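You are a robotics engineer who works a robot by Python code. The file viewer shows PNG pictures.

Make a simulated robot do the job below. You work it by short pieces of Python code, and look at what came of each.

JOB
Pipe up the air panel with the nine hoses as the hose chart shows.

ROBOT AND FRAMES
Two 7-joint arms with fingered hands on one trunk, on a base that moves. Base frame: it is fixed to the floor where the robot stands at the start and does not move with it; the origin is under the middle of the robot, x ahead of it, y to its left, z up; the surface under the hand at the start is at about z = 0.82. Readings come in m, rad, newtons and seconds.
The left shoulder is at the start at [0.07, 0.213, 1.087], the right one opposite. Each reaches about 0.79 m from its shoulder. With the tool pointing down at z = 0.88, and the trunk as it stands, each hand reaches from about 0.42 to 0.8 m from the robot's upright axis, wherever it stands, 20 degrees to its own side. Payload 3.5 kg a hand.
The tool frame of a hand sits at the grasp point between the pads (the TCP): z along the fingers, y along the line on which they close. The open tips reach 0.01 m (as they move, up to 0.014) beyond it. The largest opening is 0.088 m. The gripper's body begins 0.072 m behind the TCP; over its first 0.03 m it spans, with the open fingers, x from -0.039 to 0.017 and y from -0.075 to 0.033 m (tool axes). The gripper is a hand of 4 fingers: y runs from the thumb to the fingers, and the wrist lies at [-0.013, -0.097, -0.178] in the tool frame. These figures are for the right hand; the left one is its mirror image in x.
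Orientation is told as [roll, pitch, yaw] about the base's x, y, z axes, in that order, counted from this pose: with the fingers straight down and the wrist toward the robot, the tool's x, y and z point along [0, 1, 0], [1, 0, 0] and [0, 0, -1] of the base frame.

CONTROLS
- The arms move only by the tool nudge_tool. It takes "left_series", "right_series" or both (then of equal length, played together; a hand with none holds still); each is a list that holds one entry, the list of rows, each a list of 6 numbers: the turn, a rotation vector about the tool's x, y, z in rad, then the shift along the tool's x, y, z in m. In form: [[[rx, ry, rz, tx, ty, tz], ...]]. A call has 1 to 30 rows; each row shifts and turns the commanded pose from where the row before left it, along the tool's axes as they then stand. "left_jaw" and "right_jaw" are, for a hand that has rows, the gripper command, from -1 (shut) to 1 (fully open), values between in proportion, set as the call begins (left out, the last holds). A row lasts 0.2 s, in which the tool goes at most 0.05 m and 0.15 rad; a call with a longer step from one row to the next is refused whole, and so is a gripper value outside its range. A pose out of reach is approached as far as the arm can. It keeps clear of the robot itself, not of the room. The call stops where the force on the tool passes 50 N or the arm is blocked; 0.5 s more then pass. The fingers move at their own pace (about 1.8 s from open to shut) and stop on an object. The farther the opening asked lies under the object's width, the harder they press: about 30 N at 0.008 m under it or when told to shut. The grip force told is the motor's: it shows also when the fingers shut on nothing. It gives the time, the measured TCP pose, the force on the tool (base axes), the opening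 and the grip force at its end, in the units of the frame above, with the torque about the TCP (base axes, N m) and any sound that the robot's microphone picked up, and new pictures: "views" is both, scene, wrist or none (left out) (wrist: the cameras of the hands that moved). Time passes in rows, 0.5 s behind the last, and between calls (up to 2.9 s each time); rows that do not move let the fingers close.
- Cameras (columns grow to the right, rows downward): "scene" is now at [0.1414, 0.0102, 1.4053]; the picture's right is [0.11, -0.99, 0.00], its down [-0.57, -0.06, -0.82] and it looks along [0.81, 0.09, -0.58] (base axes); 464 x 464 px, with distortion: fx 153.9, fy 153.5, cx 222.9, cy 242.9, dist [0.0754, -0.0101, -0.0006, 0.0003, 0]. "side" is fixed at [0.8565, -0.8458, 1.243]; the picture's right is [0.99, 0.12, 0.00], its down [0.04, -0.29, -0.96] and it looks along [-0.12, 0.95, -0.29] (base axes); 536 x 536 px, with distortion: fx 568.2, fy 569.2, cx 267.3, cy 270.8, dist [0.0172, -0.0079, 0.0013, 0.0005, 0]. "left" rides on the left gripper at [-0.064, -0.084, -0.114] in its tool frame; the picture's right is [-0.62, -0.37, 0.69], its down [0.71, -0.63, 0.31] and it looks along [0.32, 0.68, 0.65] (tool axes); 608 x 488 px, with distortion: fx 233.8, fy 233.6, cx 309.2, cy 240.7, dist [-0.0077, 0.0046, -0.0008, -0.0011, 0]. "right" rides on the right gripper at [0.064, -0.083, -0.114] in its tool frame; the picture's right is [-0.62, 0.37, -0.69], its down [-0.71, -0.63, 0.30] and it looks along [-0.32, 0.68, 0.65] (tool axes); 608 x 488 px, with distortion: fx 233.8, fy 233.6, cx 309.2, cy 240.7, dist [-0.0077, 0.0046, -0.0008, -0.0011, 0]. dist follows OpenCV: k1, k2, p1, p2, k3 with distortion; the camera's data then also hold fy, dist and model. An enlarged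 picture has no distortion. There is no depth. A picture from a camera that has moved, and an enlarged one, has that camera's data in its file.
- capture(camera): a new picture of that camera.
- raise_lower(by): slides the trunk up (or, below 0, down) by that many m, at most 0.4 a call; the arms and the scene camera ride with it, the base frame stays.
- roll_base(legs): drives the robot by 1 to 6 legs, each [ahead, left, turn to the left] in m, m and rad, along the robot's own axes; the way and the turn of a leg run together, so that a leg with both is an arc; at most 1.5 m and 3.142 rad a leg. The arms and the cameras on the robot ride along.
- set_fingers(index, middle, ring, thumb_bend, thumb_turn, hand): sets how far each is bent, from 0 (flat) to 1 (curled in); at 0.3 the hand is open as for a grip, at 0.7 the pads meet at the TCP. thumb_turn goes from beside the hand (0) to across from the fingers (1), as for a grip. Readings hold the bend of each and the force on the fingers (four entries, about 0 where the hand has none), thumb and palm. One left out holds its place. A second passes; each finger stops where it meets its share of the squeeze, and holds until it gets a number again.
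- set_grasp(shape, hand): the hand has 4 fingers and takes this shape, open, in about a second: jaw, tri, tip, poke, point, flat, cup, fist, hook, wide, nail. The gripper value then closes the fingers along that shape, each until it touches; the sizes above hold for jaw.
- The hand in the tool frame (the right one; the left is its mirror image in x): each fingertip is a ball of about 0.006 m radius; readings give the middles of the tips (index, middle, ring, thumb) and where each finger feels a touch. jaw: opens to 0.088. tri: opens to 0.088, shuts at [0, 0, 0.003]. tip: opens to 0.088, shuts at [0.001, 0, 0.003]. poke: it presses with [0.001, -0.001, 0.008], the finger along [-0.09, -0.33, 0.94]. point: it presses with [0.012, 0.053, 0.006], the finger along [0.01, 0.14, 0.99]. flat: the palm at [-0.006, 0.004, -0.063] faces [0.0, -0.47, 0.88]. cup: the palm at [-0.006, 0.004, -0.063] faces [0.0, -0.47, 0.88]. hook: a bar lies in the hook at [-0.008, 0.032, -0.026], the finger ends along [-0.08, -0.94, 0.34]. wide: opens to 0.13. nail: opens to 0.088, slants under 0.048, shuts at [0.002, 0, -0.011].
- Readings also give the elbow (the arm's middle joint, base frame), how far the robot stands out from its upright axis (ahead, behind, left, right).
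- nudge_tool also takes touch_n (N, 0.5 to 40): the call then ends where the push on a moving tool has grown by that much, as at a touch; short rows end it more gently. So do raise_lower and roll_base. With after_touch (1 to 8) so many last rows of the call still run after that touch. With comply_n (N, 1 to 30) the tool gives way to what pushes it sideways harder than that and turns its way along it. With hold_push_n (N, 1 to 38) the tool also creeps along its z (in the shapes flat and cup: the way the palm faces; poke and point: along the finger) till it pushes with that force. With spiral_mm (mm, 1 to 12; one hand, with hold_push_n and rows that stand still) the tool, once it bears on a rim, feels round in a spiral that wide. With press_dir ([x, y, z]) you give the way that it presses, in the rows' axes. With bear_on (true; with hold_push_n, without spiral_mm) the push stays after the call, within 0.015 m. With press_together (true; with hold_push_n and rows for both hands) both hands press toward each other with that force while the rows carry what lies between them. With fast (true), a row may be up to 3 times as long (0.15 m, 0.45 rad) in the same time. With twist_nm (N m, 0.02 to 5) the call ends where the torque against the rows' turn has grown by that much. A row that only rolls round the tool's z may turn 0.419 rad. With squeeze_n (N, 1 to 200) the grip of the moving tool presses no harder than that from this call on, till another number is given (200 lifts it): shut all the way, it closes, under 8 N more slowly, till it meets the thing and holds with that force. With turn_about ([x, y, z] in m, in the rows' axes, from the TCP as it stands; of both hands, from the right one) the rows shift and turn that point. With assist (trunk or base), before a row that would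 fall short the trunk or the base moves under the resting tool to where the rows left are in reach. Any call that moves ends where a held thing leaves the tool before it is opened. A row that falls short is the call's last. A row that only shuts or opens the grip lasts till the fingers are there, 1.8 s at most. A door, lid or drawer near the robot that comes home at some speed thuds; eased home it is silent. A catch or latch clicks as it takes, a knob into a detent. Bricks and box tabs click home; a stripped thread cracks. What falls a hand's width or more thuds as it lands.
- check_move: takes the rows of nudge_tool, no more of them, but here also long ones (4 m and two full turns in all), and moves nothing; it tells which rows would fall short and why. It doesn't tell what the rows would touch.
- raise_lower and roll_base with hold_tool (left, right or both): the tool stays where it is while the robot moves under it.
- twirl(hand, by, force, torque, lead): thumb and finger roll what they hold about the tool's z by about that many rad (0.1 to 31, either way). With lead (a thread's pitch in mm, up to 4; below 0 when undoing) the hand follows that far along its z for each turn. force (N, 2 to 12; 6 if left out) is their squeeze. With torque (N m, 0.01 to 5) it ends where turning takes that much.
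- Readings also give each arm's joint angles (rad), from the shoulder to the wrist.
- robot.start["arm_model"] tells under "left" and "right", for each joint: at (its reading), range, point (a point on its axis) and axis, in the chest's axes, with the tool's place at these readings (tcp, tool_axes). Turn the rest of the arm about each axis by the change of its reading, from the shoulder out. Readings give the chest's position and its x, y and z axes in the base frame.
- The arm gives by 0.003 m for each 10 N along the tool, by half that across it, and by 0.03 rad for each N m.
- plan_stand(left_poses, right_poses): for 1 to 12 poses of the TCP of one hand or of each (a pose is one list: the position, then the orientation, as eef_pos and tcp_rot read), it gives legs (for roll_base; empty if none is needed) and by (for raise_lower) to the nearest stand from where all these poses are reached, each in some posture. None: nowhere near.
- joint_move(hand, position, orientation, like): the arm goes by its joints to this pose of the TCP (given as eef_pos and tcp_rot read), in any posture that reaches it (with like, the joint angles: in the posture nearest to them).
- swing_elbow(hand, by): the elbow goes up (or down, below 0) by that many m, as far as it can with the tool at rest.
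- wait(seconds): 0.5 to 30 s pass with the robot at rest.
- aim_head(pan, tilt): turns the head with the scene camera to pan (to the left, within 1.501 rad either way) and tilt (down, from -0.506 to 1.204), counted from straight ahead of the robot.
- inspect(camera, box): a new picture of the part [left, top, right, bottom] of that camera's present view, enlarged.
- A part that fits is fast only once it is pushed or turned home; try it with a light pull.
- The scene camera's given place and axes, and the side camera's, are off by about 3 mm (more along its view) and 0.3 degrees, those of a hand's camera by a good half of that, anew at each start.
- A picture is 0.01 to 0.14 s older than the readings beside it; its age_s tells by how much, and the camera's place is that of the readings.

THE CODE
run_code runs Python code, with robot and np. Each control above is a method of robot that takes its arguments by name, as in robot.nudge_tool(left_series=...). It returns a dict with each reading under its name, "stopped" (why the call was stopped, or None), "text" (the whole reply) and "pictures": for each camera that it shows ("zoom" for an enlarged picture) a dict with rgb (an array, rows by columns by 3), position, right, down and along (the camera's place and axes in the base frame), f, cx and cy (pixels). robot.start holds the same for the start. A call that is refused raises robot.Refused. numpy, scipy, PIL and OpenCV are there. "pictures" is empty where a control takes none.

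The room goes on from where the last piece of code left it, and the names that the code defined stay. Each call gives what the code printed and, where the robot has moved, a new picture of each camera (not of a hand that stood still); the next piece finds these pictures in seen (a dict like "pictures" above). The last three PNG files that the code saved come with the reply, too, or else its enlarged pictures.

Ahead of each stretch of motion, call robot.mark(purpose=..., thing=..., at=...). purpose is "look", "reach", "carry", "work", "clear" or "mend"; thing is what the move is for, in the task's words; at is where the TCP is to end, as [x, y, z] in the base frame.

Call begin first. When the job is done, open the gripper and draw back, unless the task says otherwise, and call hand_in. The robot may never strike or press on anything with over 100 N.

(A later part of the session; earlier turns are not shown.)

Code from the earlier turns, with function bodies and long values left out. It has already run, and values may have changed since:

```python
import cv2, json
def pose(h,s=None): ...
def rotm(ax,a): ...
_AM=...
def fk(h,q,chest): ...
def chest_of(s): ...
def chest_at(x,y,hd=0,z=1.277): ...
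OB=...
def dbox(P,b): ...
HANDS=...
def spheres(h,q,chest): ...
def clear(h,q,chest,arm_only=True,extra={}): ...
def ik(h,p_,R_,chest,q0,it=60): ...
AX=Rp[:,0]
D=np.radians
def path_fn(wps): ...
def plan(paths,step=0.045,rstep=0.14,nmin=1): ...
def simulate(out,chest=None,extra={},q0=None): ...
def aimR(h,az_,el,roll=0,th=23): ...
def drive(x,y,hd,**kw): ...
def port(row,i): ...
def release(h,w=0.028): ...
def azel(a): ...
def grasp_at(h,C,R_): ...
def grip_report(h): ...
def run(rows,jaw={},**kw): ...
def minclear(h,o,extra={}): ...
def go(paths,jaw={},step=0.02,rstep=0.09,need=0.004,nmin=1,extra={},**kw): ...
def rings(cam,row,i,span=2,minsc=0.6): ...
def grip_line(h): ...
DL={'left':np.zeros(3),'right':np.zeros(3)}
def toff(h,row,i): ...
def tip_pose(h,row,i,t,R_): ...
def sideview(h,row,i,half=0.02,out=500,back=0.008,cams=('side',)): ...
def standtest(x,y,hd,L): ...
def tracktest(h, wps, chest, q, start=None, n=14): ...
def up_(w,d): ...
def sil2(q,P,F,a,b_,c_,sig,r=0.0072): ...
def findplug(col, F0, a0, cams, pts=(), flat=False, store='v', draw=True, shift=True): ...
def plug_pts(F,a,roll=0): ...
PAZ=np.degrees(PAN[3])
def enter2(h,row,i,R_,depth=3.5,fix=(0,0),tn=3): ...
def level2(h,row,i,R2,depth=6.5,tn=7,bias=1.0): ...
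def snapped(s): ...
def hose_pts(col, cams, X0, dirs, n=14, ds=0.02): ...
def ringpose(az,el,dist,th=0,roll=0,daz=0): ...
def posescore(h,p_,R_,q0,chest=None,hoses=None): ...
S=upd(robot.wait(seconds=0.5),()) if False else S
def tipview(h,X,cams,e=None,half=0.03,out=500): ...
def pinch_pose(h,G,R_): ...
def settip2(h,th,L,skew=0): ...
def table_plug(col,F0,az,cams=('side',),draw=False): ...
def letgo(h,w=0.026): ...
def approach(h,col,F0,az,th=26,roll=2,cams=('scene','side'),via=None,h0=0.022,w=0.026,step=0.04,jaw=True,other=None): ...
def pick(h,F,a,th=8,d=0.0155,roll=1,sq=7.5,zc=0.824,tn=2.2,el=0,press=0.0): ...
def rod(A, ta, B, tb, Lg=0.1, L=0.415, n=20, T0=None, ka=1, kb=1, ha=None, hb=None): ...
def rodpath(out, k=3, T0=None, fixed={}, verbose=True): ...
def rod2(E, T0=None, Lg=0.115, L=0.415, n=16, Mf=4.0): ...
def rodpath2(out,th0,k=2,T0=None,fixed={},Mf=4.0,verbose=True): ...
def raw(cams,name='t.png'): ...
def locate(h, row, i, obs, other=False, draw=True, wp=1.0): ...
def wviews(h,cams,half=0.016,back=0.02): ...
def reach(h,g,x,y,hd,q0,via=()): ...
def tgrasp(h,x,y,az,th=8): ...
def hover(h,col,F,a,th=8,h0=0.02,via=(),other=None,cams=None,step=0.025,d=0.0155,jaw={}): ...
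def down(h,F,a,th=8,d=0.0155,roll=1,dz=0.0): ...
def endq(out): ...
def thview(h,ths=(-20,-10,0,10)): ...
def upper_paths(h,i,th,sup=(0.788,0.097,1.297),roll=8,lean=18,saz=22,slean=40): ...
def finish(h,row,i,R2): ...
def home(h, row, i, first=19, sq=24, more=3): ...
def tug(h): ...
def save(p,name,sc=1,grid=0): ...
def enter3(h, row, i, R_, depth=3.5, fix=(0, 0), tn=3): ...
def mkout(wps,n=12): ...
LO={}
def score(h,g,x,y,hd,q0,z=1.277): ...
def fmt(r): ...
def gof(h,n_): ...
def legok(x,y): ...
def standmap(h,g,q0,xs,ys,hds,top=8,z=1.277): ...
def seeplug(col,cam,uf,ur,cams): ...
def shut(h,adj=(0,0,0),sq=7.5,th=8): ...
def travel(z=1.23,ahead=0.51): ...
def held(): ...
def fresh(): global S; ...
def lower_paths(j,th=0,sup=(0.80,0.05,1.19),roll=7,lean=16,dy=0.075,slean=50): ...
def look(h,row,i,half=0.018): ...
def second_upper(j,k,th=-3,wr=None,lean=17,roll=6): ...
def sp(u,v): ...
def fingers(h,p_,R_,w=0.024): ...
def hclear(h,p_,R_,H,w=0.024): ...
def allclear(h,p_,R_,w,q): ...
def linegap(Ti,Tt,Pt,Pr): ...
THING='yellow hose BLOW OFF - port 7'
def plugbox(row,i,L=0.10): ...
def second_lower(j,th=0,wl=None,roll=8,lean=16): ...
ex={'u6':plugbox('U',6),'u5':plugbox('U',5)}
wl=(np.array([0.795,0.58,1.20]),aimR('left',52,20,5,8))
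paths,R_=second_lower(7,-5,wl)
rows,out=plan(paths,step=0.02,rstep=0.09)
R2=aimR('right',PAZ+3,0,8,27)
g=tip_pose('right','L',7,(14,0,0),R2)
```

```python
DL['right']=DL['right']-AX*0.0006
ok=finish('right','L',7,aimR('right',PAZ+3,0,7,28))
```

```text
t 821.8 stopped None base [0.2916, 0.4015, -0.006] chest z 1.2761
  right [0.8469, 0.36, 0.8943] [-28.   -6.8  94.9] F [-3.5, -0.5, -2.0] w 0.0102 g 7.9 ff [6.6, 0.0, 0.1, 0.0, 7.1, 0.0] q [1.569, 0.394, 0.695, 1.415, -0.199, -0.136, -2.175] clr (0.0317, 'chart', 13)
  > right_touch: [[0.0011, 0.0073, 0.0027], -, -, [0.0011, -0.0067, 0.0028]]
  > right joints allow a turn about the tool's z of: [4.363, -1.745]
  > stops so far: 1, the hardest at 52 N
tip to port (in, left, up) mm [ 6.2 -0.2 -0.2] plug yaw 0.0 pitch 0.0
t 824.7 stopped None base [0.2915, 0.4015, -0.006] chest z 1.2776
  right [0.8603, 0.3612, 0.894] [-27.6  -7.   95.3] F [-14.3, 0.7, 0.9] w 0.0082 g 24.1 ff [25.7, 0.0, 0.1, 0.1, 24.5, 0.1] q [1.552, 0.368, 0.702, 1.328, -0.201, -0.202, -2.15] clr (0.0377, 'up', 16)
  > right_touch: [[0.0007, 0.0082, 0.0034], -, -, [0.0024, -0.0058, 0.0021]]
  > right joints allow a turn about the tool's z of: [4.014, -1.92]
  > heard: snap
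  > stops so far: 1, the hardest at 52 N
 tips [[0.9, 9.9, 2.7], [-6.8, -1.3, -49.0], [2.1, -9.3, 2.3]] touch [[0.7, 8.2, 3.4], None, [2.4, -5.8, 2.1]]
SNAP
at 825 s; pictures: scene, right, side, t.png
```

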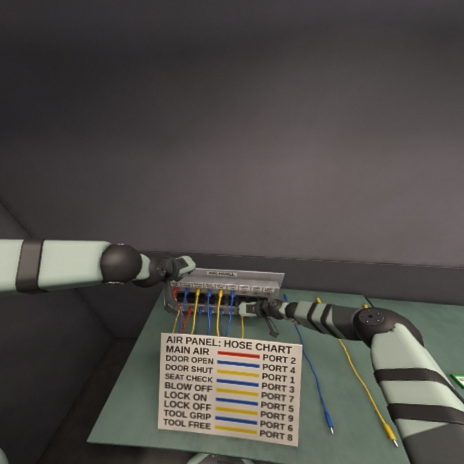

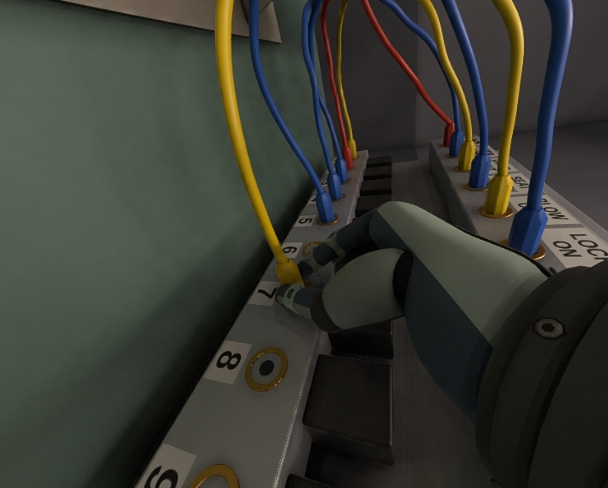

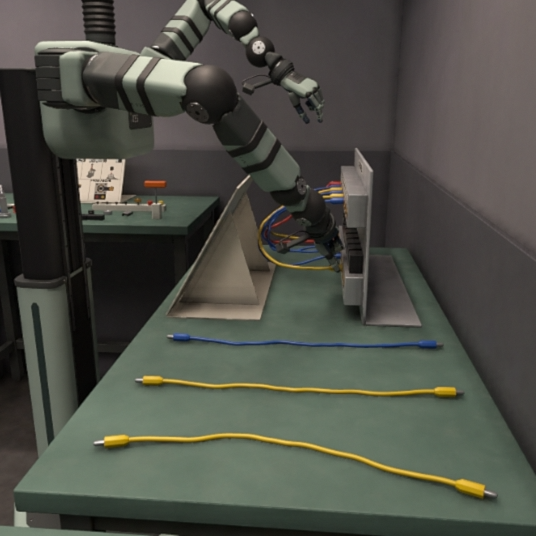

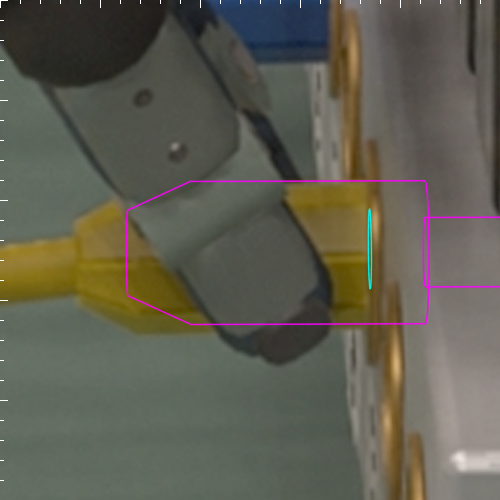

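```python
tug('right')
robot.mark(purpose='clear',thing=THING,at=[0.82,0.2,1.17]); release('right',0.028)
print(LO)
```

```text
t 826.3 stopped None base [0.2918, 0.4015, -0.006] chest z 1.2779
  right [0.8551, 0.3595, 0.8936] [-28.3  -7.   94.6] F [5.9, -1.7, -1.5] w 0.0086 g 15.2 ff [13.8, 0.0, 0.0, 0.0, 14.3, 0.0] q [1.567, 0.386, 0.689, 1.389, -0.209, -0.143, -2.164] clr (0.0368, 'chart', 12)
  > right_touch: [[-0.0001, 0.0063, 0.0036], -, -, [-0.0008, -0.0062, 0.0027]]
  > right joints allow a turn about the tool's z of: [4.189, -1.745]
  > stops so far: 1, the hardest at 52 N
pull N 5.8
t 829.5 stopped None base [0.2916, 0.4015, -0.006] chest z 1.2776
  right [0.8566, 0.3605, 0.8961] [-28.2  -6.8  94.9] F [-0.6, 0.0, -0.3] w 0.0285 g 0.1 ff [0.0, 0.0, 0.1, 0.0, 0.0, 0.0] q [1.571, 0.38, 0.689, 1.381, -0.208, -0.157, -2.159] clr (0.0372, 'chart', 13)
  > left_mean force: [0.09, 0.07, -0.02]
  > right_mean force: [0.22, 0.06, -0.12]
  > right joints allow a turn about the tool's z of: [4.189, -1.745]
  > stops so far: 1, the hardest at 52 N
{'B2n': (array([0.5673, 0.0886, 0.827 ]), array([-1.    , -0.0019, -0.    ])), 'B2f': (array([1.0376, 0.1143, 0.827 ]), array([ 0.9992,  0.0411, -0.    ])), 'B3n': (array([ 0.608 , -0.1751,  0.827 ]), array([-0.9155, -0.4023, -0.    ])), 'B3f': (array([1.0305, 0.0302, 0.827 ]), array([ 0.8879,  0.4601, -0.    ])), 'Y4n': (array([ 0.5684, -0.0814,  0.827 ]), array([-0.9955, -0.0951, -0.    ])), 'Y4f': (array([ 1.0389, -0.0593,  0.827 ]), array([ 0.9989,  0.0464, -0.    ])), 'Y5n': (array([ 0.5748, -0.2476,  0.827 ]), array([-0.9543, -0.299 ,  0.    ])), 'Y5f': (array([ 1.0286, -0.2858,  0.827 ]), array([ 0.9387, -0.3447, -0.    ]))}
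at 830 s; pictures: scene, right, side
```

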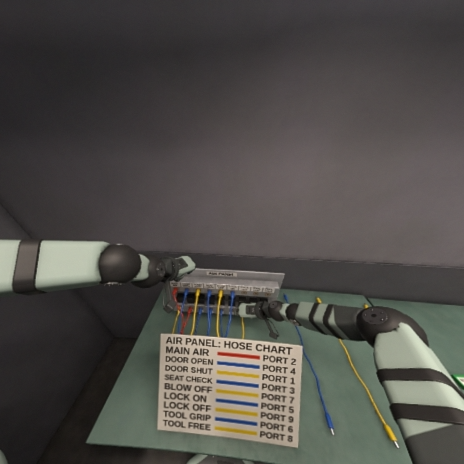

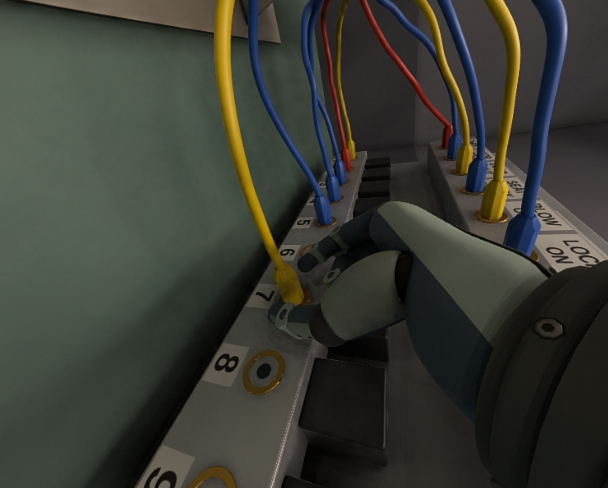

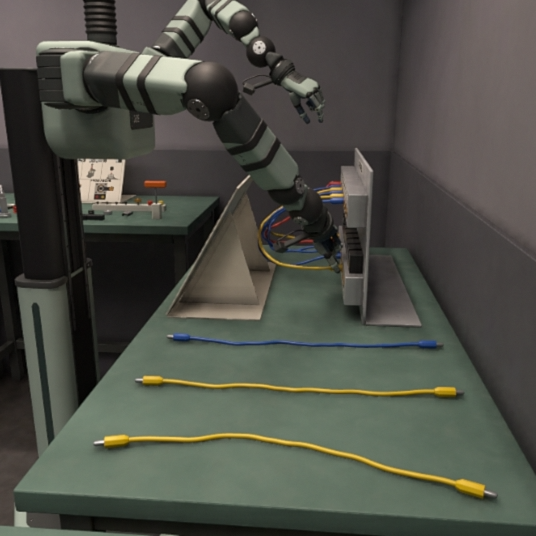

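```python
def pose_ok(h,g,x,y,hd,q0,extra={},via=None,z=1.277):
    ch=chest_at(x,y,D(hd),z); q=np.array(q0); cur=fk(h,q,ch)[:2]; rng=_AM[h]['rng']
    for w,n in ((via or up_(g,0.15),8),(g,4)):
        P,Rs=path_fn([cur,w])(np.linspace(0,1,n))
        for p_,R_ in zip(P[1:],Rs[1:]): q,e=ik(h,p_,R_,ch,q)
        cur=w
    sp=spheres(h,q,ch); cm=(9,); cx=(9,'--',0)
    for nme,b in OB.items():
        if nme!='table':
            d=dbox(sp[:,:3],b)-sp[:,3]; d[21:]+=0.03; cm=min(cm,(round(float(d.min()),3),nme,int(d.argmin())))
    for nme,b in extra.items():
        d=dbox(sp[:,:3],b)-sp[:,3]; cx=min(cx,(round(float(d.min()),3),nme,int(d.argmin())))
    return 'e%.0f c%.0f%s%d x%.0f%s%d m%.2f'%(e*1000,cm[0]*1000,cm[1][:2],cm[2],cx[0]*1000,cx[1],cx[2],np.minimum(q-rng[:,0],rng[:,1]-q).min())
qr=np.array(S['right_joint angles']); print(HANDS)
def inpose(row,i,lean,roll=7):
    R_=aimR('right',PAZ+3,0,roll,lean); return grasp_at('right',port(row,i)-AX*0.0105,R_)
ex={'u6':plugbox('U',6),'u5':plugbox('U',5),'l7':plugbox('L',7),'l5':plugbox('L',5)}
gL=inpose('L',6,28); gU=inpose('U',8,32); gP=gof('right','B2f'); gF=tgrasp('right',0.77,0.03,-90)
for x,y,hd in [(0.29,0.40,0),(0.29,0.45,0),(0.32,0.40,0),(0.35,0.35,10),(0.35,0.3,20),(0.38,0.3,20),(0.40,0.3,20),(0.40,0.2,30),(0.40,0.25,30),(0.40,0.3,30),(0.38,0.2,30),(0.38,0.15,30)]:
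    print((x,y,hd),'pick',pose_ok('right',gP,x,y,hd,qr),'| L6',pose_ok('right',gL,x,y,hd,qr,ex),'| free',pose_ok('right',gF,x,y,hd,qr),'| U8',pose_ok('right',gU,x,y,hd,qr))
print(S['text'][-900:] if 'text' in S else S.keys())
```

```text
[[-0.013  -0.05   -0.115   0.037 ]
 [-0.013  -0.072  -0.145   0.03  ]
 [ 0.069  -0.085  -0.116   0.017 ]
 [ 0.04   -0.07   -0.115   0.01  ]
 [-0.025   0.     -0.085   0.015 ]
 [ 0.005   0.     -0.085   0.015 ]
 [-0.027   0.03   -0.071   0.011 ]
 [ 0.009   0.03   -0.071   0.011 ]
 [-0.0245  0.017  -0.034   0.0075]
 [-0.023  -0.004  -0.042   0.0075]
 [ 0.     -0.025  -0.055   0.014 ]
 [ 0.007   0.04   -0.03    0.008 ]
 [-0.008   0.04   -0.03    0.008 ]]
(0.29, 0.4, 0) pick e138 c48pl29 x9000--0 m0.45 | L6 e0 c17up17 x18l528 m0.66 | free e0 c92ch19 x9000--0 m0.81 | U8 e0 c33up25 x9000--0 m0.84
(0.29, 0.45, 0) pick e153 c28pl29 x9000--0 m0.32 | L6 e0 c17up17 x18l528 m0.77 | free e0 c92ch19 x9000--0 m0.90 | U8 e0 c33up25 x9000--0 m0.81
(0.32, 0.4, 0) pick e121 c63pl29 x9000--0 m0.25 | L6 e0 c17up17 x18l528 m0.70 | free e0 c92ch19 x9000--0 m0.71 | U8 e0 c33up25 x9000--0 m0.70
(0.35, 0.35, 10) pick e40 c86fo28 x9000--0 m0.31 | L6 e0 c17up17 x18l528 m0.82 | free e0 c93ch19 x9000--0 m0.48 | U8 e0 c33up25 x9000--0 m0.43
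(0.35, 0.3, 20) pick e9 c73wa17 x9000--0 m0.25 | L6 e0 c17up17 x18l528 m0.75 | free e0 c92ch19 x9000--0 m0.17 | U8 e0 c33up25 x9000--0 m0.32
(0.38, 0.3, 20) pick e0 c65wa17 x9000--0 m0.62 | L6 e0 c17up17 x18l528 m0.65 | free e0 c93ch19 x9000--0 m0.33 | U8 e0 c33up25 x9000--0 m0.21
(0.4, 0.3, 20) pick e0 c65wa17 x9000--0 m0.83 | L6 e0 c17up17 x18l528 m0.59 | free e0 c92ch19 x9000--0 m0.31 | U8 e0 c33up25 x9000--0 m0.14
(0.4, 0.2, 30) pick e0 c65wa17 x9000--0 m1.04 | L6 e0 c16up14 x18l528 m0.68 | free e0 c92pl4 x9000--0 m0.09 | U8 e0 c33up25 x9000--0 m0.15
(0.4, 0.25, 30) pick e0 c65wa17 x9000--0 m0.99 | L6 e0 c16up14 x18l528 m0.56 | free e0 c92ch19 x9000--0 m0.20 | U8 e0 c33up25 x9000--0 m0.04
(0.4, 0.3, 30) pick e0 c65wa17 x9000--0 m0.95 | L6 e0 c17up17 x18l528 m0.47 | free e0 c93ch19 x9000--0 m0.28 | U8 e3 c30up25 x9000--0 m0.04
(0.38, 0.2, 30) pick e0 c65wa17 x9000--0 m0.99 | L6 e0 c17up17 x18l528 m0.74 | free e0 c93ch19 x9000--0 m0.24 | U8 e0 c33up25 x9000--0 m0.21
(0.38, 0.15, 30) pick e0 c65wa17 x9000--0 m1.00 | L6 e0 c17up17 x18l528 m0.68 | free e0 c93ch19 x9000--0 m0.27 | U8 e0 c33up25 x9000--0 m0.32
7]
right_contact_force: [-0.6, 0.0, -0.3]
right_mean force: [0.22, 0.06, -0.12]
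right_wrist_torque: [0.03, 0.03, -0.03]
right_width: 0.0285
right_grip_force: 0.1
right_shape: tip
right_bend: [0.57, 0.93, 0.95, 0.57, 1.0]
right_finger forces: [0.0, 0.0, 0.1, 0.0, 0.0, 0.0]
right_fingertips: [[-0.0004, 0.0196, 0.0029], [-0.0077, -0.0025, -0.0398], [-0.0214, -0.0057, -0.0471], [-0.0005, -0.0206, 0.0026]]
right_joint angles: [1.571, 0.38, 0.689, 1.381, -0.208, -0.157, -2.159]
right_elbow: [0.6418, 0.094, 1.256]
right joints allow a turn about the tool's z of: [4.189, -1.745]
trunk travel left (down, up): [-0.841, -0.001]
robot x, y, heading: [0.2916, 0.4015, -0.006]
stands out: [0.582, 0.265, 0.45, 0.382]
chest position: [0.295, 0.4, 1.2776]
chest axes: [[1.0, -0.0044, -0.0033], [0.0044, 1.0, -0.0003], [0.0033, 0.0003, 1.0]]
head pan, tilt: [0.106, 0.613]
stops so far: 1, the hardest at 52 N
at 830 s; pictures: none, as the robot has not moved
```

```python
def tt(h,wps,chest,q,extra={},n=10,start=None):
    cur=start or fk(h,q,chest)[:2]; rng=_AM[h]['rng']; res=[]
    for w in wps:
        P,Rs=path_fn([cur,w])(np.linspace(0,1,n)); cm=(9,);cx=(9,'--',0);em=0;mm=9
        for p_,R_ in zip(P[1:],Rs[1:]):
            q,e=ik(h,p_,R_,chest,q); em=max(em,e); cm=min(cm,clear(h,q,chest,False),key=lambda t:t[0]); mm=min(mm,np.minimum(q-rng[:,0],rng[:,1]-q).min())
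            sp=spheres(h,q,chest); sp=np.vstack([sp,[*(p_+R_@[0,0,0.003]),0.008],[*(p_+R_@[0,-0.012,0.002]),0.007],[*(p_+R_@[0,0.012,0.002]),0.007],[*(p_+R_@[0,-0.028,-0.02]),0.009]])
            for nme,b in extra.items():
                d=dbox(sp[:,:3],b)-sp[:,3]; cx=min(cx,(round(float(d.min()),3),nme,int(d.argmin())))
        res.append('[%.0f%s%d x%.0f%s_%d e%.0f m%.2f]'%(cm[0]*1000,cm[1][:2],cm[2],cx[0]*1000,cx[1],cx[2],em*1000,mm)); cur=w
    print('  ',h,' '.join(res),q.round(2)); return q
def topose(g,frm,to):
    # the pose that the hand must have at stand frm so that it has g after riding to stand to
    Rz=rotm([0,0,1],D(frm[2]-to[2])); return np.array([frm[0],frm[1],0])+Rz@(g[0]-np.array([to[0],to[1],0])),Rz@g[1]
ST=(0.385,0.28,20); b=S['robot x, y, heading']; b0=(b[0],b[1],np.degrees(b[2]))
pr,Rr=pose('right'); y=port('L',7)[1]; dx=port('L',7)[0]-0.8673
wpark=topose(up_(gP,0.16),b0,ST); print(wpark[0])
W1=[(pr+[-0.013,-0.003,0.022],Rr),(np.array([0.826+dx,y-0.06,0.945]),aimR('right',-2,0,7,20)),(np.array([0.823+dx,y-0.16,0.98]),aimR('right',-8,0,5,15)),wpark]
q=tt('right',W1,chest_of(S),qr,ex)
ch=chest_at(ST[0],ST[1],D(ST[2]),1.277)
q=tt('right',[gP],ch,q)
settip2('right',0,0.029); RL=aimR('right',PAZ+2,0,8,16); gL6=tip_pose('right','L',6,(-8,0,0),RL); print(gL6[0])
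W2=[up_(gP,0.05),(np.array([0.94,0.06,1.10]),aimR('right',10,0,5,38)),(np.array([0.86,0.0,1.29]),aimR('right',20,0,6,55))]
q=tt('right',W2,ch,q)
W3=[(np.array([0.835,0.17,1.22]),aimR('right',20,0,8,48)),(np.array([0.822,0.30,1.08]),aimR('right',12,0,8,30)),(np.array([0.824,0.345,0.96]),aimR('right',5,0,8,20)),(np.array([0.826,0.39,0.922]),aimR('right',2,0,8,17)),(np.array([0.83,0.408,0.90]),RL),gL6]
q=tt('right',W3,ch,q,ex)
```

```text
[0.8307 0.0241 0.99  ]
   right [13so25 x-8l7_30 e0 m0.79] [25so25 x13l7_30 e0 m0.83] [24up25 x66l7_32 e0 m0.88] [29up23 x167l7_28 e0 m0.90] [ 1.99  0.9   0.41  1.27  0.09 -0.79 -2.03]
   right [31ta28 x9000--_0 e0 m0.73] [ 1.31  0.75  0.7   0.76 -0.18 -0.82 -2.  ]
[0.8318 0.4112 0.8862]
   right [37ta28 x9000--_0 e0 m0.76] [80wa17 x9000--_0 e0 m0.05] [111pl28 x9000--_0 e0 m0.03] [ 2.1   1.88  1.94  1.89  1.38 -0.81 -2.97]
   right [155pl28 x282u6_32 e0 m0.07] [59ch19 x93u6_28 e8 m0.04] [30up25 x26u6_29 e0 m0.11] [27up17 x4u6_23 e0 m0.38] [19up17 x11l7_33 e0 m0.54] [19up17 x5l7_33 e0 m0.65] [ 1.34  0.63  1.11  1.82  0.15  0.33 -2.09]
at 830 s; pictures: none, as the robot has not moved
```

```python
print(_AM['right']['rng'].round(2).tolist())
q1=np.array([1.31,0.75,0.7,0.76,-0.18,-0.82,-2.])
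for apex in [((0.86,0.0,1.29),-10,55),((0.88,0.0,1.29),-20,55),((0.88,0.0,1.29),-30,55),((0.90,0.0,1.29),-10,60),((0.90,0.0,1.29),-20,65),((0.88,0.0,1.29),-40,60)]:
    p,az,ln=apex; print(apex)
    W=[up_(gP,0.05),(np.array([0.96,0.07,1.08]),aimR('right',az*0.6,0,5,ln*0.7)),(np.array(p),aimR('right',az,0,6,ln)),(np.array([0.85,0.17,1.21]),aimR('right',az*0.7,0,8,ln-8)),(np.array([0.825,0.30,1.08]),aimR('right',az*0.3,0,8,28)),(np.array([0.824,0.345,0.96]),aimR('right',0,0,8,20))]
    tt('right',W,ch,q1,ex)
```

```text
[[-1.15, 2.97], [-0.4, 2.57], [-2.57, 2.57], [0.03, 2.51], [-1.47, 1.47], [-2.01, 2.01], [-3.0, 3.0]]
((0.86, 0.0, 1.29), -10, 55)
   right [37ta28 x238l7_28 e0 m0.76] [80wa17 x240l7_28 e0 m0.03] [92pl28 x313u6_28 e42 m0.06] [121pl28 x276u6_32 e39 m0.04] [48ch19 x89u6_28 e40 m0.04] [24ch19 x25u6_29 e0 m0.03] [ 1.97 -0.37 -0.43  2.13 -1.25  0.66 -1.5 ]
((0.88, 0.0, 1.29), -20, 55)
   right [37ta28 x238l7_28 e0 m0.76] [78pl24 x240l7_28 e0 m0.12] [91pl28 x313u6_28 e0 m0.03] [120pl28 x276u6_32 e51 m0.03] [48ch19 x87u6_28 e51 m0.03] [21ch19 x25u6_29 e0 m0.04] [ 0.51  0.8   2.43  2.16  0.92  0.57 -2.32]
((0.88, 0.0, 1.29), -30, 55)
   right [37ta28 x238l7_28 e0 m0.76] [76pl24 x240l7_28 e0 m0.13] [91pl28 x312u6_28 e0 m0.06] [120pl28 x277u6_32 e62 m0.04] [43pl25 x83u6_28 e61 m0.05] [19ch19 x25u6_28 e7 m0.06] [ 0.48  0.78  2.46  2.15  0.94  0.58 -2.33]
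((0.9, 0.0, 1.29), -10, 60)
   right [37ta28 x238l7_28 e0 m0.76] [79pl24 x240l7_28 e0 m0.08] [92pl28 x313u6_28 e17 m0.04] [115pl28 x276u6_32 e57 m0.05] [37up25 x95u6_32 e58 m0.05] [24ch19 x25u6_29 e0 m0.05] [ 2.   -0.3  -0.36  2.14 -1.17  0.64 -1.53]
((0.9, 0.0, 1.29), -20, 65)
   right [37ta28 x238l7_28 e0 m0.76] [76pl24 x240l7_28 e0 m0.32] [90pl28 x311u6_28 e0 m0.09] [114pl28 x276u6_32 e74 m0.04] [47pl25 x87u6_28 e71 m0.04] [21ch19 x25u6_29 e0 m0.04] [ 1.99 -0.33 -0.39  2.13 -1.2   0.65 -1.52]
((0.88, 0.0, 1.29), -40, 60)
   right [37ta28 x238l7_28 e0 m0.76] [73pl24 x240l7_28 e0 m0.11] [86pl24 x309u6_24 e30 m0.04] [120pl28 x272u6_28 e78 m0.04] [37pl29 x82u6_28 e76 m0.04] [17ch19 x25u6_28 e12 m0.04] [ 0.5   0.79  2.44  2.16  0.92  0.57 -2.32]
at 830 s; pictures: none, as the robot has not moved
```

```python
B0=(0.29,0.40,0); ch0=chest_at(0.29,0.40,0,1.277)
for apex in [((0.85,0.0,1.29),-10,55),((0.85,0.0,1.29),-20,55),((0.85,0.0,1.29),-30,55)]:
    p,az,ln=apex; A0=(np.array(p),aimR('right',az,0,6,ln)); A1=topose(A0,ST,B0); print(apex,A1[0])
    q=tt('right',[up_(gP,0.05),(np.array([1.03,0.108,1.08]),aimR('right',(az+20)*0.6,0,4,ln*0.7)),A1],ch,q1,ex)
    W=[(np.array([0.835,0.17,1.21]),aimR('right',az*0.7,0,8,ln-8)),(np.array([0.823,0.30,1.08]),aimR('right',az*0.3,0,8,28)),(np.array([0.824,0.345,0.955]),aimR('right',0,0,8,20)),(np.array([0.826,0.385,0.92]),aimR('right',0,0,8,17)),(np.array([0.83,0.41,0.902]),RL),gL6]
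    tt('right',W,ch0,q,ex)
```

```text
((0.85, 0.0, 1.29), -10, 55) [1.048  0.0957 1.29  ]
   right [37ta28 x238l7_28 e0 m0.76] [70wa17 x241l7_28 e0 m0.47] [82wa25 x301u6_28 e0 m0.03] [ 2.92  1.28  0.42  1.62  0.48 -0.56 -2.55]
   right [137pl28 x266u6_28 e0 m0.06] [45ch19 x90u6_28 e0 m0.40] [22ch19 x27u6_24 e0 m0.63] [29up23 x9u6_23 e0 m0.76] [19up17 x12l7_31 e0 m0.67] [19up17 x5l7_33 e0 m0.65] [ 1.53  0.25  0.75  1.26 -0.09 -0.29 -1.96]
((0.85, 0.0, 1.29), -20, 55) [1.048  0.0957 1.29  ]
   right [37ta28 x238l7_28 e0 m0.76] [71wa17 x241l7_28 e0 m0.44] [79wa25 x300u6_28 e0 m0.04] [ 2.92  1.33  0.51  1.74  0.59 -0.3  -2.47]
   right [134pl28 x264u6_28 e0 m0.06] [43ch19 x89u6_28 e0 m0.41] [20ch19 x27u6_24 e0 m0.60] [29up23 x9u6_23 e0 m0.77] [19up17 x12l7_31 e0 m0.67] [19up17 x5l7_33 e0 m0.65] [ 1.52  0.25  0.76  1.26 -0.08 -0.29 -1.97]
((0.85, 0.0, 1.29), -30, 55) [1.048  0.0957 1.29  ]
   right [37ta28 x238l7_28 e0 m0.76] [72wa17 x241l7_28 e0 m0.42] [77wa25 x300u6_28 e0 m0.03] [ 2.93  1.31  0.53  1.84  0.64 -0.07 -2.33]
   right [130pl28 x263u6_28 e0 m0.06] [41ch19 x89u6_28 e0 m0.38] [17ch19 x27u6_24 e0 m0.58] [29up23 x9u6_23 e0 m0.77] [19up17 x12l7_31 e0 m0.67] [19up17 x5l7_33 e0 m0.65] [ 1.52  0.25  0.76  1.26 -0.08 -0.29 -1.97]
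at 830 s; pictures: none, as the robot has not moved
```

```python
THING='blue hose TOOL GRIP - port 6'
rows,out=plan({'right':W1},step=0.025,rstep=0.1); simulate(out)
go({'right':W1},step=0.025,rstep=0.1,need=0.003)
robot.mark(purpose='reach',thing=THING,at=gP[0].tolist())
drive(*ST); fresh()
r=table_plug('b',LO['B2f'][0],2,cams=('right','side'),draw=True)
```

```text
sim right n 19 err 0.0001 clear (0.0085, 'sol', 25) limit margin 0.77 q [ 1.99  0.9   0.42  1.27  0.09 -0.79 -2.03]
 arm-arm 0.260
t 834.4 stopped None base [0.2916, 0.4015, -0.006] chest z 1.2785
  right [0.8272, 0.0235, 0.9882] [-7.8 -1.1 72.3] F [0.1, 1.0, 0.8] w 0.0285 g 0.0 ff [0.0, 0.1, 0.0, 0.1, 0.0, 0.1] q [2.012, 0.909, 0.38, 1.292, 0.059, -0.782, -2.018] clr (0.2601, 'chart', 13)
  > right joints allow a turn about the tool's z of: [3.665, -2.618]
  > stops so far: 1, the hardest at 52 N
  off plan mm [-3.5 -0.6 -1.8] deg 0.3
t 836.4 stopped None base [0.3855, 0.2779, 0.348] chest z 1.278
  left [0.7932, 0.617, 1.1961] [ 28.1  -4.1 -19.4] F [0.7, -0.1, 0.9] w 0.0275 g 0.0 ff [0.0, 0.0, 0.1, 0.0, 0.0, 0.0] q [2.683, 0.637, 0.709, 2.243, 0.749, 0.213, -0.953] clr (0.2274, 'chart', 16)
  right [1.0181, 0.1113, 0.9866] [-7.6 -1.3 92.6] F [-0.5, 0.4, 0.4] w 0.0285 g 0.0 ff [0.0, 0.1, 0.0, 0.0, 0.0, 0.0] q [2.011, 0.909, 0.38, 1.292, 0.058, -0.782, -2.018] clr (0.0763, 'wall', 16)
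  > stops so far: 1, the hardest at 52 N
settled by [[-1.3, -0.8, 0.7], [-1.5, 0.6, 0.3]]
 plug F [1.0375 0.1137 0.827 ] az,el (3.8, 0.0) cam shifts [-0.2 -0.3] cost -208
at 836 s; pictures: scene, right, left, side, t.png
```

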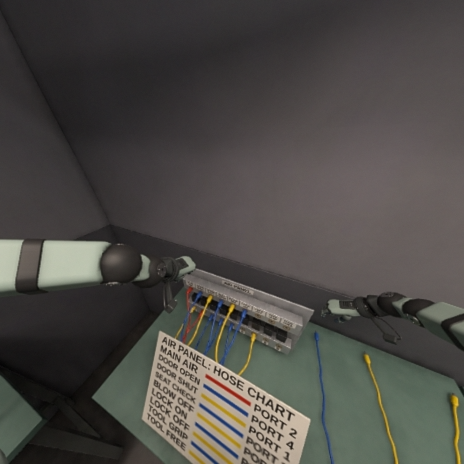

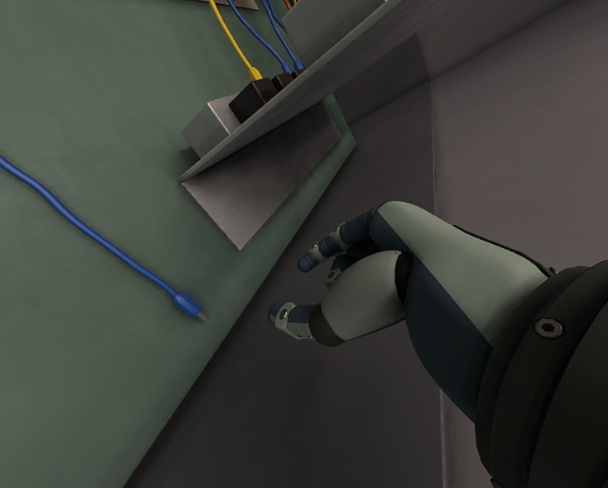

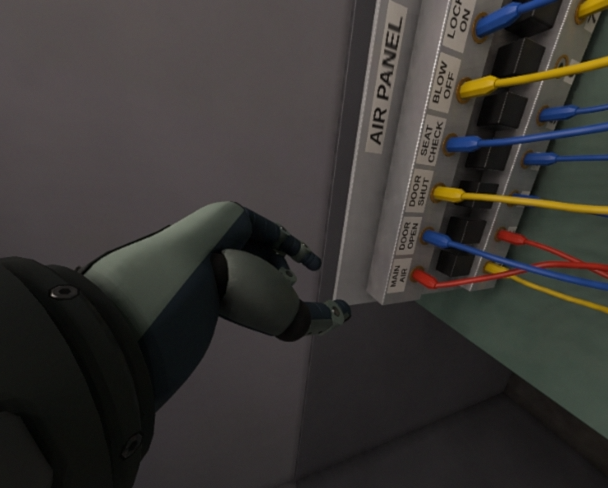

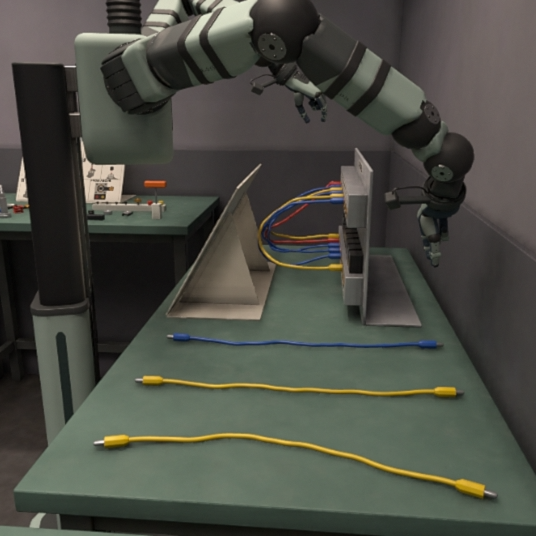

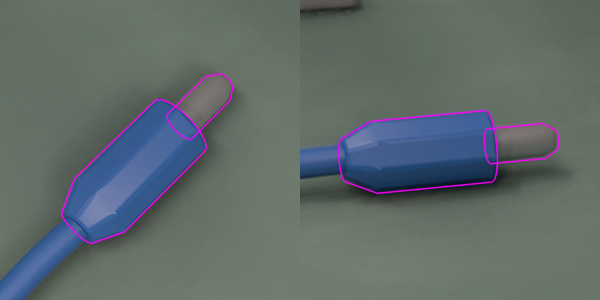

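```python
F,a=r; F2,a2=hover('right','b',F,a); print(((F2-F)*1000).round(1))
assert np.linalg.norm(F2-F)<0.0025 and abs(azel(a2)[0]-azel(a)[0])<4
F,a=F2,a2; down('right',F,a,d=0.015)
```

```text
t 838.4 stopped None base [0.3855, 0.2778, 0.348] chest z 1.2784
  right [1.0207, 0.1121, 0.8526] [-7.9 -0.9 93.9] F [0.0, -0.5, 0.2] w 0.0285 g 0.1 ff [0.0, 0.0, 0.0, 0.0, 0.0, 0.0] q [1.431, 0.784, 0.595, 0.876, -0.206, -0.808, -1.983] clr (0.0696, 'wall', 16)
  > right joints allow a turn about the tool's z of: [3.142, -0.524]
  > stops so far: 1, the hardest at 52 N
  off plan mm [-1.  -0.5  1.6] deg 0.2
 plug F [1.0371 0.1138 0.827 ] az,el (5.7, -1.0) cam shifts [ 0.1 -0.3] cost -180
[-0.4  0.1 -0. ]
t 840.7 stopped None base [0.3856, 0.2778, 0.35] chest z 1.2784
  right [1.0243, 0.1119, 0.83] [-8.1 -1.1 95.7] F [-0.2, 0.1, 3.5] w 0.0286 g 0.0 ff [0.1, 0.0, 0.0, 0.0, 3.2, 0.0] q [1.292, 0.726, 0.674, 0.698, -0.248, -0.885, -1.984] clr (0.0643, 'wall', 16)
  > right_touch: [-, -, -, [0.0026, -0.0238, 0.0099]]
  > right joints allow a turn about the tool's z of: [3.491, -0.175]
  > stops so far: 1, the hardest at 52 N
  off plan mm [ 2.5 -0.4 -0.2] deg 0.2
  tips z [0.8276 0.8278] axis z 0.8273 fk-read [-0.7  0.5  1.8]
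at 841 s; pictures: scene, right, side, t.png
```

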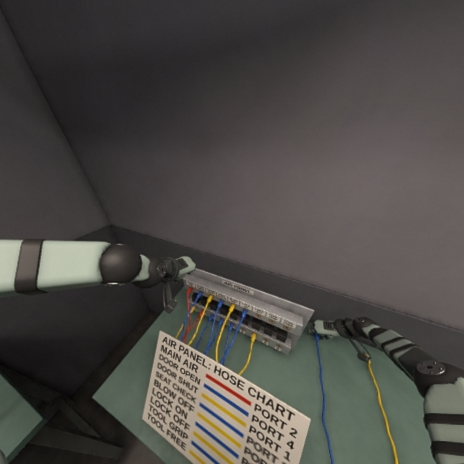

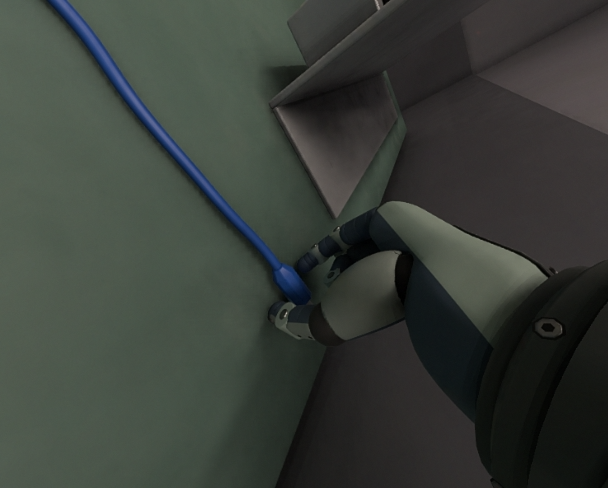

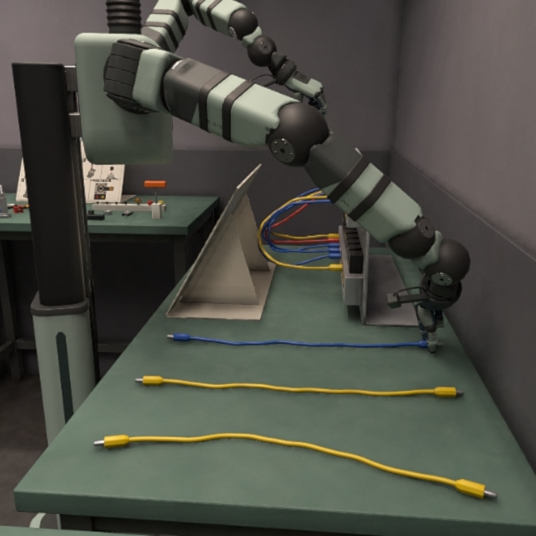

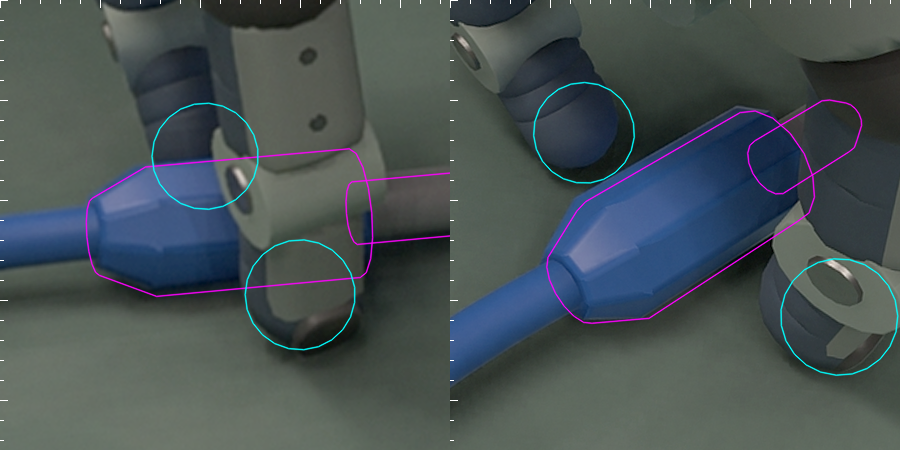

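```python
shut('right',adj=(-1.2,0.6,0.3))
```

```text
t 842.6 stopped None base [0.3856, 0.2779, 0.35] chest z 1.2784
  right [1.0219, 0.1132, 0.8307] [-8.1 -1.1 95.7] F [0.4, 0.2, 1.2] w 0.0097 g 7.6 ff [6.8, 0.0, 0.1, 0.1, 8.1, 0.1] q [1.299, 0.73, 0.667, 0.714, -0.248, -0.876, -1.984] clr (0.0658, 'wall', 16)
  > left_mean force: [-0.12, 0.03, 0.01]
  > right_mean force: [0.0, -0.61, 1.96]
  > right_touch: [[0.0006, 0.0057, 0.0035], -, -, [-0.0003, -0.0095, 0.0033]]
  > right joints allow a turn about the tool's z of: [3.491, -0.175]
  > stops so far: 1, the hardest at 52 N
 tips [[0.6, 9.5, 3.3], [-7.4, -2.6, -44.5], [0.0, -13.2, 1.9]] touch [[0.6, 5.7, 3.5], None, [-0.3, -9.5, 3.3]]
  tips z [0.8275 0.8286]
at 843 s; pictures: scene, right, side, t.png
```

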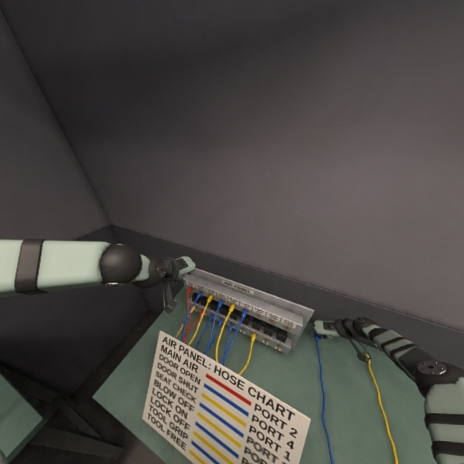

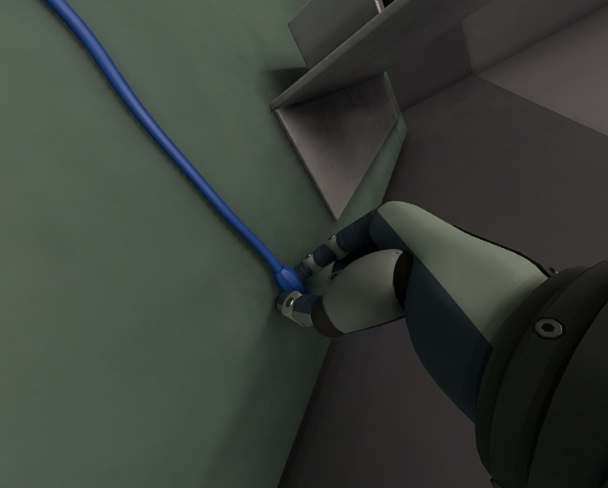

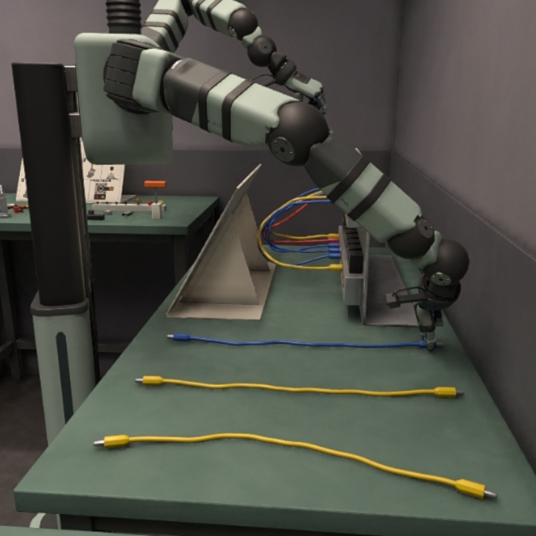

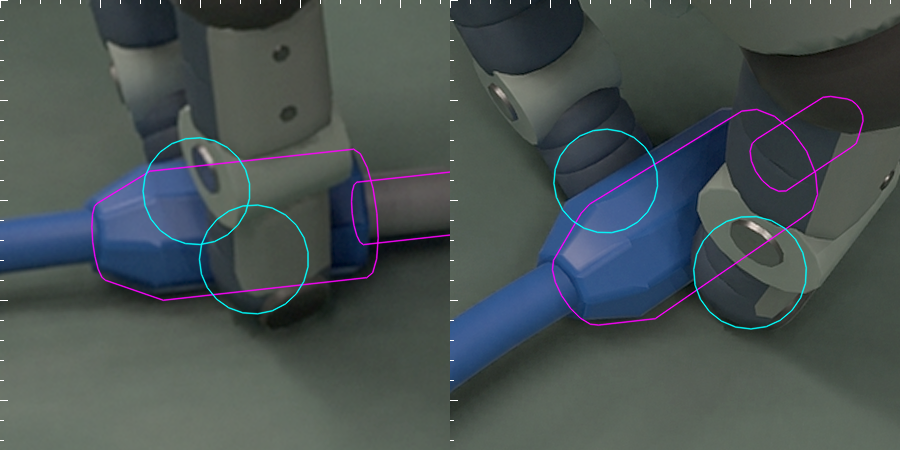

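```python
pr,Rr=pose('right')
A0=(np.array([0.85,0.0,1.292]),aimR('right',-15,0,6,55)); A1=topose(A0,ST,B0)
paths={'right':[(pr+[0,0,0.05],Rr),(np.array([1.028,0.108,1.08]),aimR('right',5,0,4,38)),A1]}
rows,out=plan(paths,step=0.03,rstep=0.09); simulate(out)
print(robot.check_move(right_series=[[list(map(float,r_)) for r_ in rows['right']]])['text'][:400])
robot.mark(purpose='carry',thing=THING,at=gL6[0].tolist())
go(paths,step=0.03,rstep=0.09); grip_report('right')
```

```text
sim right n 18 err 0.0001 clear (0.0322, 'table', 28) limit margin 0.03 q [ 2.94  0.64 -0.46  1.67 -0.69 -0.39 -1.9 ]
 arm-arm 0.397
every row is in reach
right fingertips at the last pose, as now bent (base frame): [[1.049, 0.106, 1.29], [1.016, 0.088, 1.322], [1.019, 0.084, 1.337], [1.051, 0.084, 1.289]]
t 846.8 stopped None base [0.3856, 0.2778, 0.348] chest z 1.2792
  right [1.048, 0.096, 1.2928] [-54.8  -5.8  94.8] F [-0.1, 0.0, 0.0] w 0.0081 g 3.7 ff [3.1, 0.0, 0.0, 0.0, 3.3, 0.0] q [2.936, 1.318, 0.485, 1.691, 0.569, -0.415, -2.522] clr (0.1685, 'wall', 16)
  > right_touch: [[0.0013, 0.0059, 0.0045], -, -, [0.0007, -0.0076, 0.0024]]
  > right joints allow a turn about the tool's z of: [1.745, -2.094]
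  > stops so far: 1, the hardest at 52 N
  off plan mm [-0.   0.3  0.8] deg 0.3
 tips [[0.8, 9.4, 3.6], [-6.7, -2.9, -46.1], [0.8, -13.2, 3.0]] touch [[1.3, 5.9, 4.5], None, [0.7, -7.6, 2.4]]
at 847 s; pictures: scene, right, side
```

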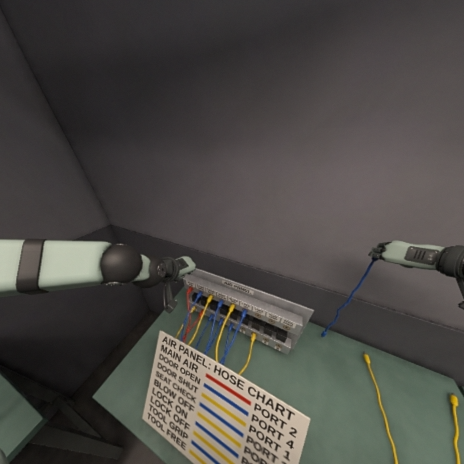

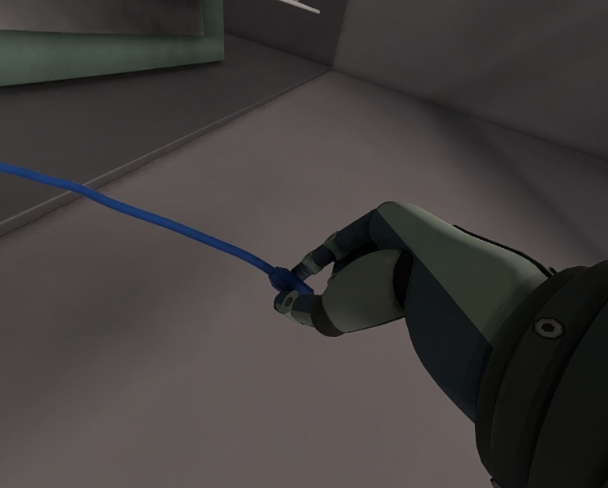

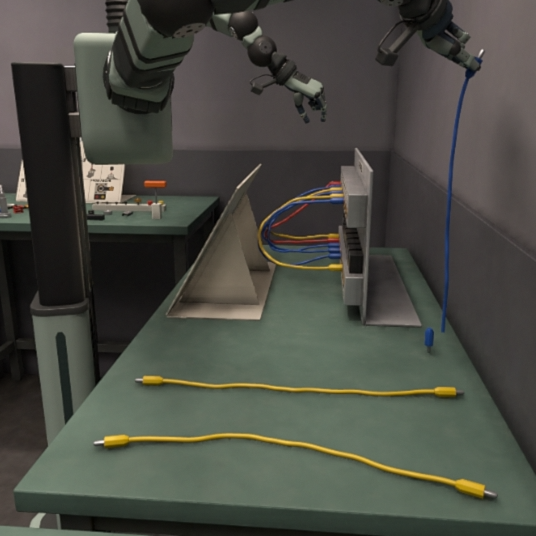

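```python
q=robot.capture(camera='side')['pictures']['side']
z1=robot.inspect(camera='side',box=[380,260,490,370])['pictures']['zoom']; z2=robot.inspect(camera='side',box=[430,30,520,120])['pictures']['zoom']; z3=robot.inspect(camera='scene',box=[290,280,380,370])['pictures']['zoom']
save(np.hstack([cv2.resize(z['rgb'],(550,550)) for z in (z1,z2,z3)]),'t.png'); print(q.get('age_s'))
```

```text
0.107
at 850 s; pictures: t.png
```

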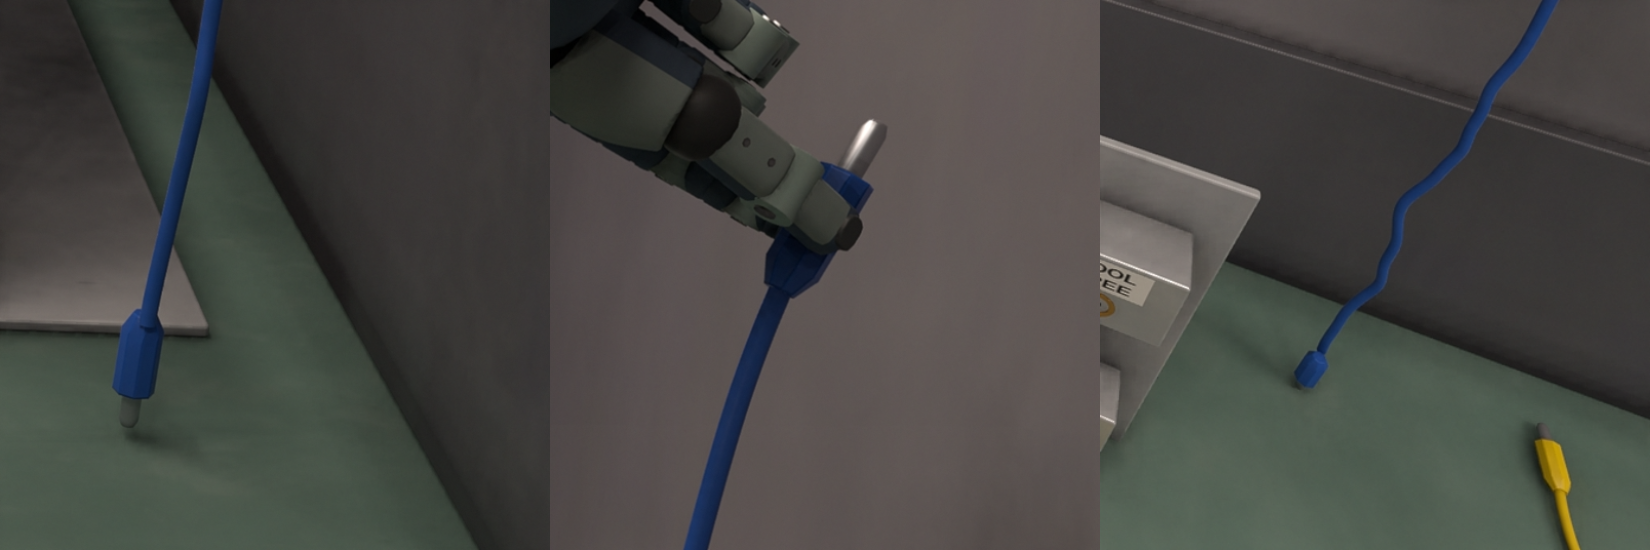

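```python
run({'right':[[0.0]*6]},{'right':-1},squeeze_n=8); grip_report('right')
assert S['right_width']>0.005
drive(*B0); fresh(); grip_report('right')
```

```text
t 853.4 stopped None base [0.3856, 0.2778, 0.35] chest z 1.2792
  right [1.0481, 0.0961, 1.2927] [-54.8  -5.8  94.8] F [-0.8, -0.4, 0.0] w 0.008 g 3.0 ff [3.6, 0.0, 0.1, 0.0, 3.9, 0.0] q [2.936, 1.318, 0.485, 1.693, 0.569, -0.414, -2.522] clr (0.1687, 'wall', 16)
  > left_mean force: [0.5, 0.33, 0.31]
  > right_mean force: [0.1, -0.19, -0.49]
  > right_touch: [[0.0014, 0.0067, 0.0054], -, -, [0.0002, -0.0089, 0.0031]]
  > right joints allow a turn about the tool's z of: [1.745, -2.094]
  > stops so far: 1, the hardest at 52 N
 tips [[1.1, 8.8, 3.5], [-6.7, -2.9, -46.1], [0.8, -13.2, 3.0]] touch [[1.4, 6.7, 5.4], None, [0.2, -8.9, 3.1]]
t 855.7 stopped None base [0.2874, 0.4014, 0.001] chest z 1.2795
  left [0.7891, 0.5798, 1.1972] [ 28.1  -4.2 -39.5] F [0.4, 0.3, 0.7] w 0.0275 g 0.0 ff [0.1, 0.0, 0.1, 0.0, 0.1, 0.0] q [2.681, 0.637, 0.707, 2.241, 0.747, 0.215, -0.955] clr (0.2286, 'chart', 16)
  right [0.8492, 0.0025, 1.2921] [-55.1  -5.8  74.5] F [0.3, -0.5, -0.2] w 0.008 g 3.7 ff [3.6, 0.1, 0.1, 0.0, 3.9, 0.0] q [2.937, 1.319, 0.483, 1.695, 0.567, -0.408, -2.524] clr (0.3251, 'chart', 0)
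  > right_touch: [[0.0009, 0.0062, 0.0057], -, -, [-0.001, -0.0085, 0.003]]
  > stops so far: 1, the hardest at 52 N
settled by [[-0.0, -2.0, 0.3], [-1.1, -1.2, -1.5]]
 tips [[1.1, 8.8, 3.5], [-6.7, -2.9, -46.1], [0.8, -13.2, 3.0]] touch [[0.9, 6.2, 5.7], None, [-1.0, -8.5, 3.0]]
at 856 s; pictures: scene, right, left, side
```

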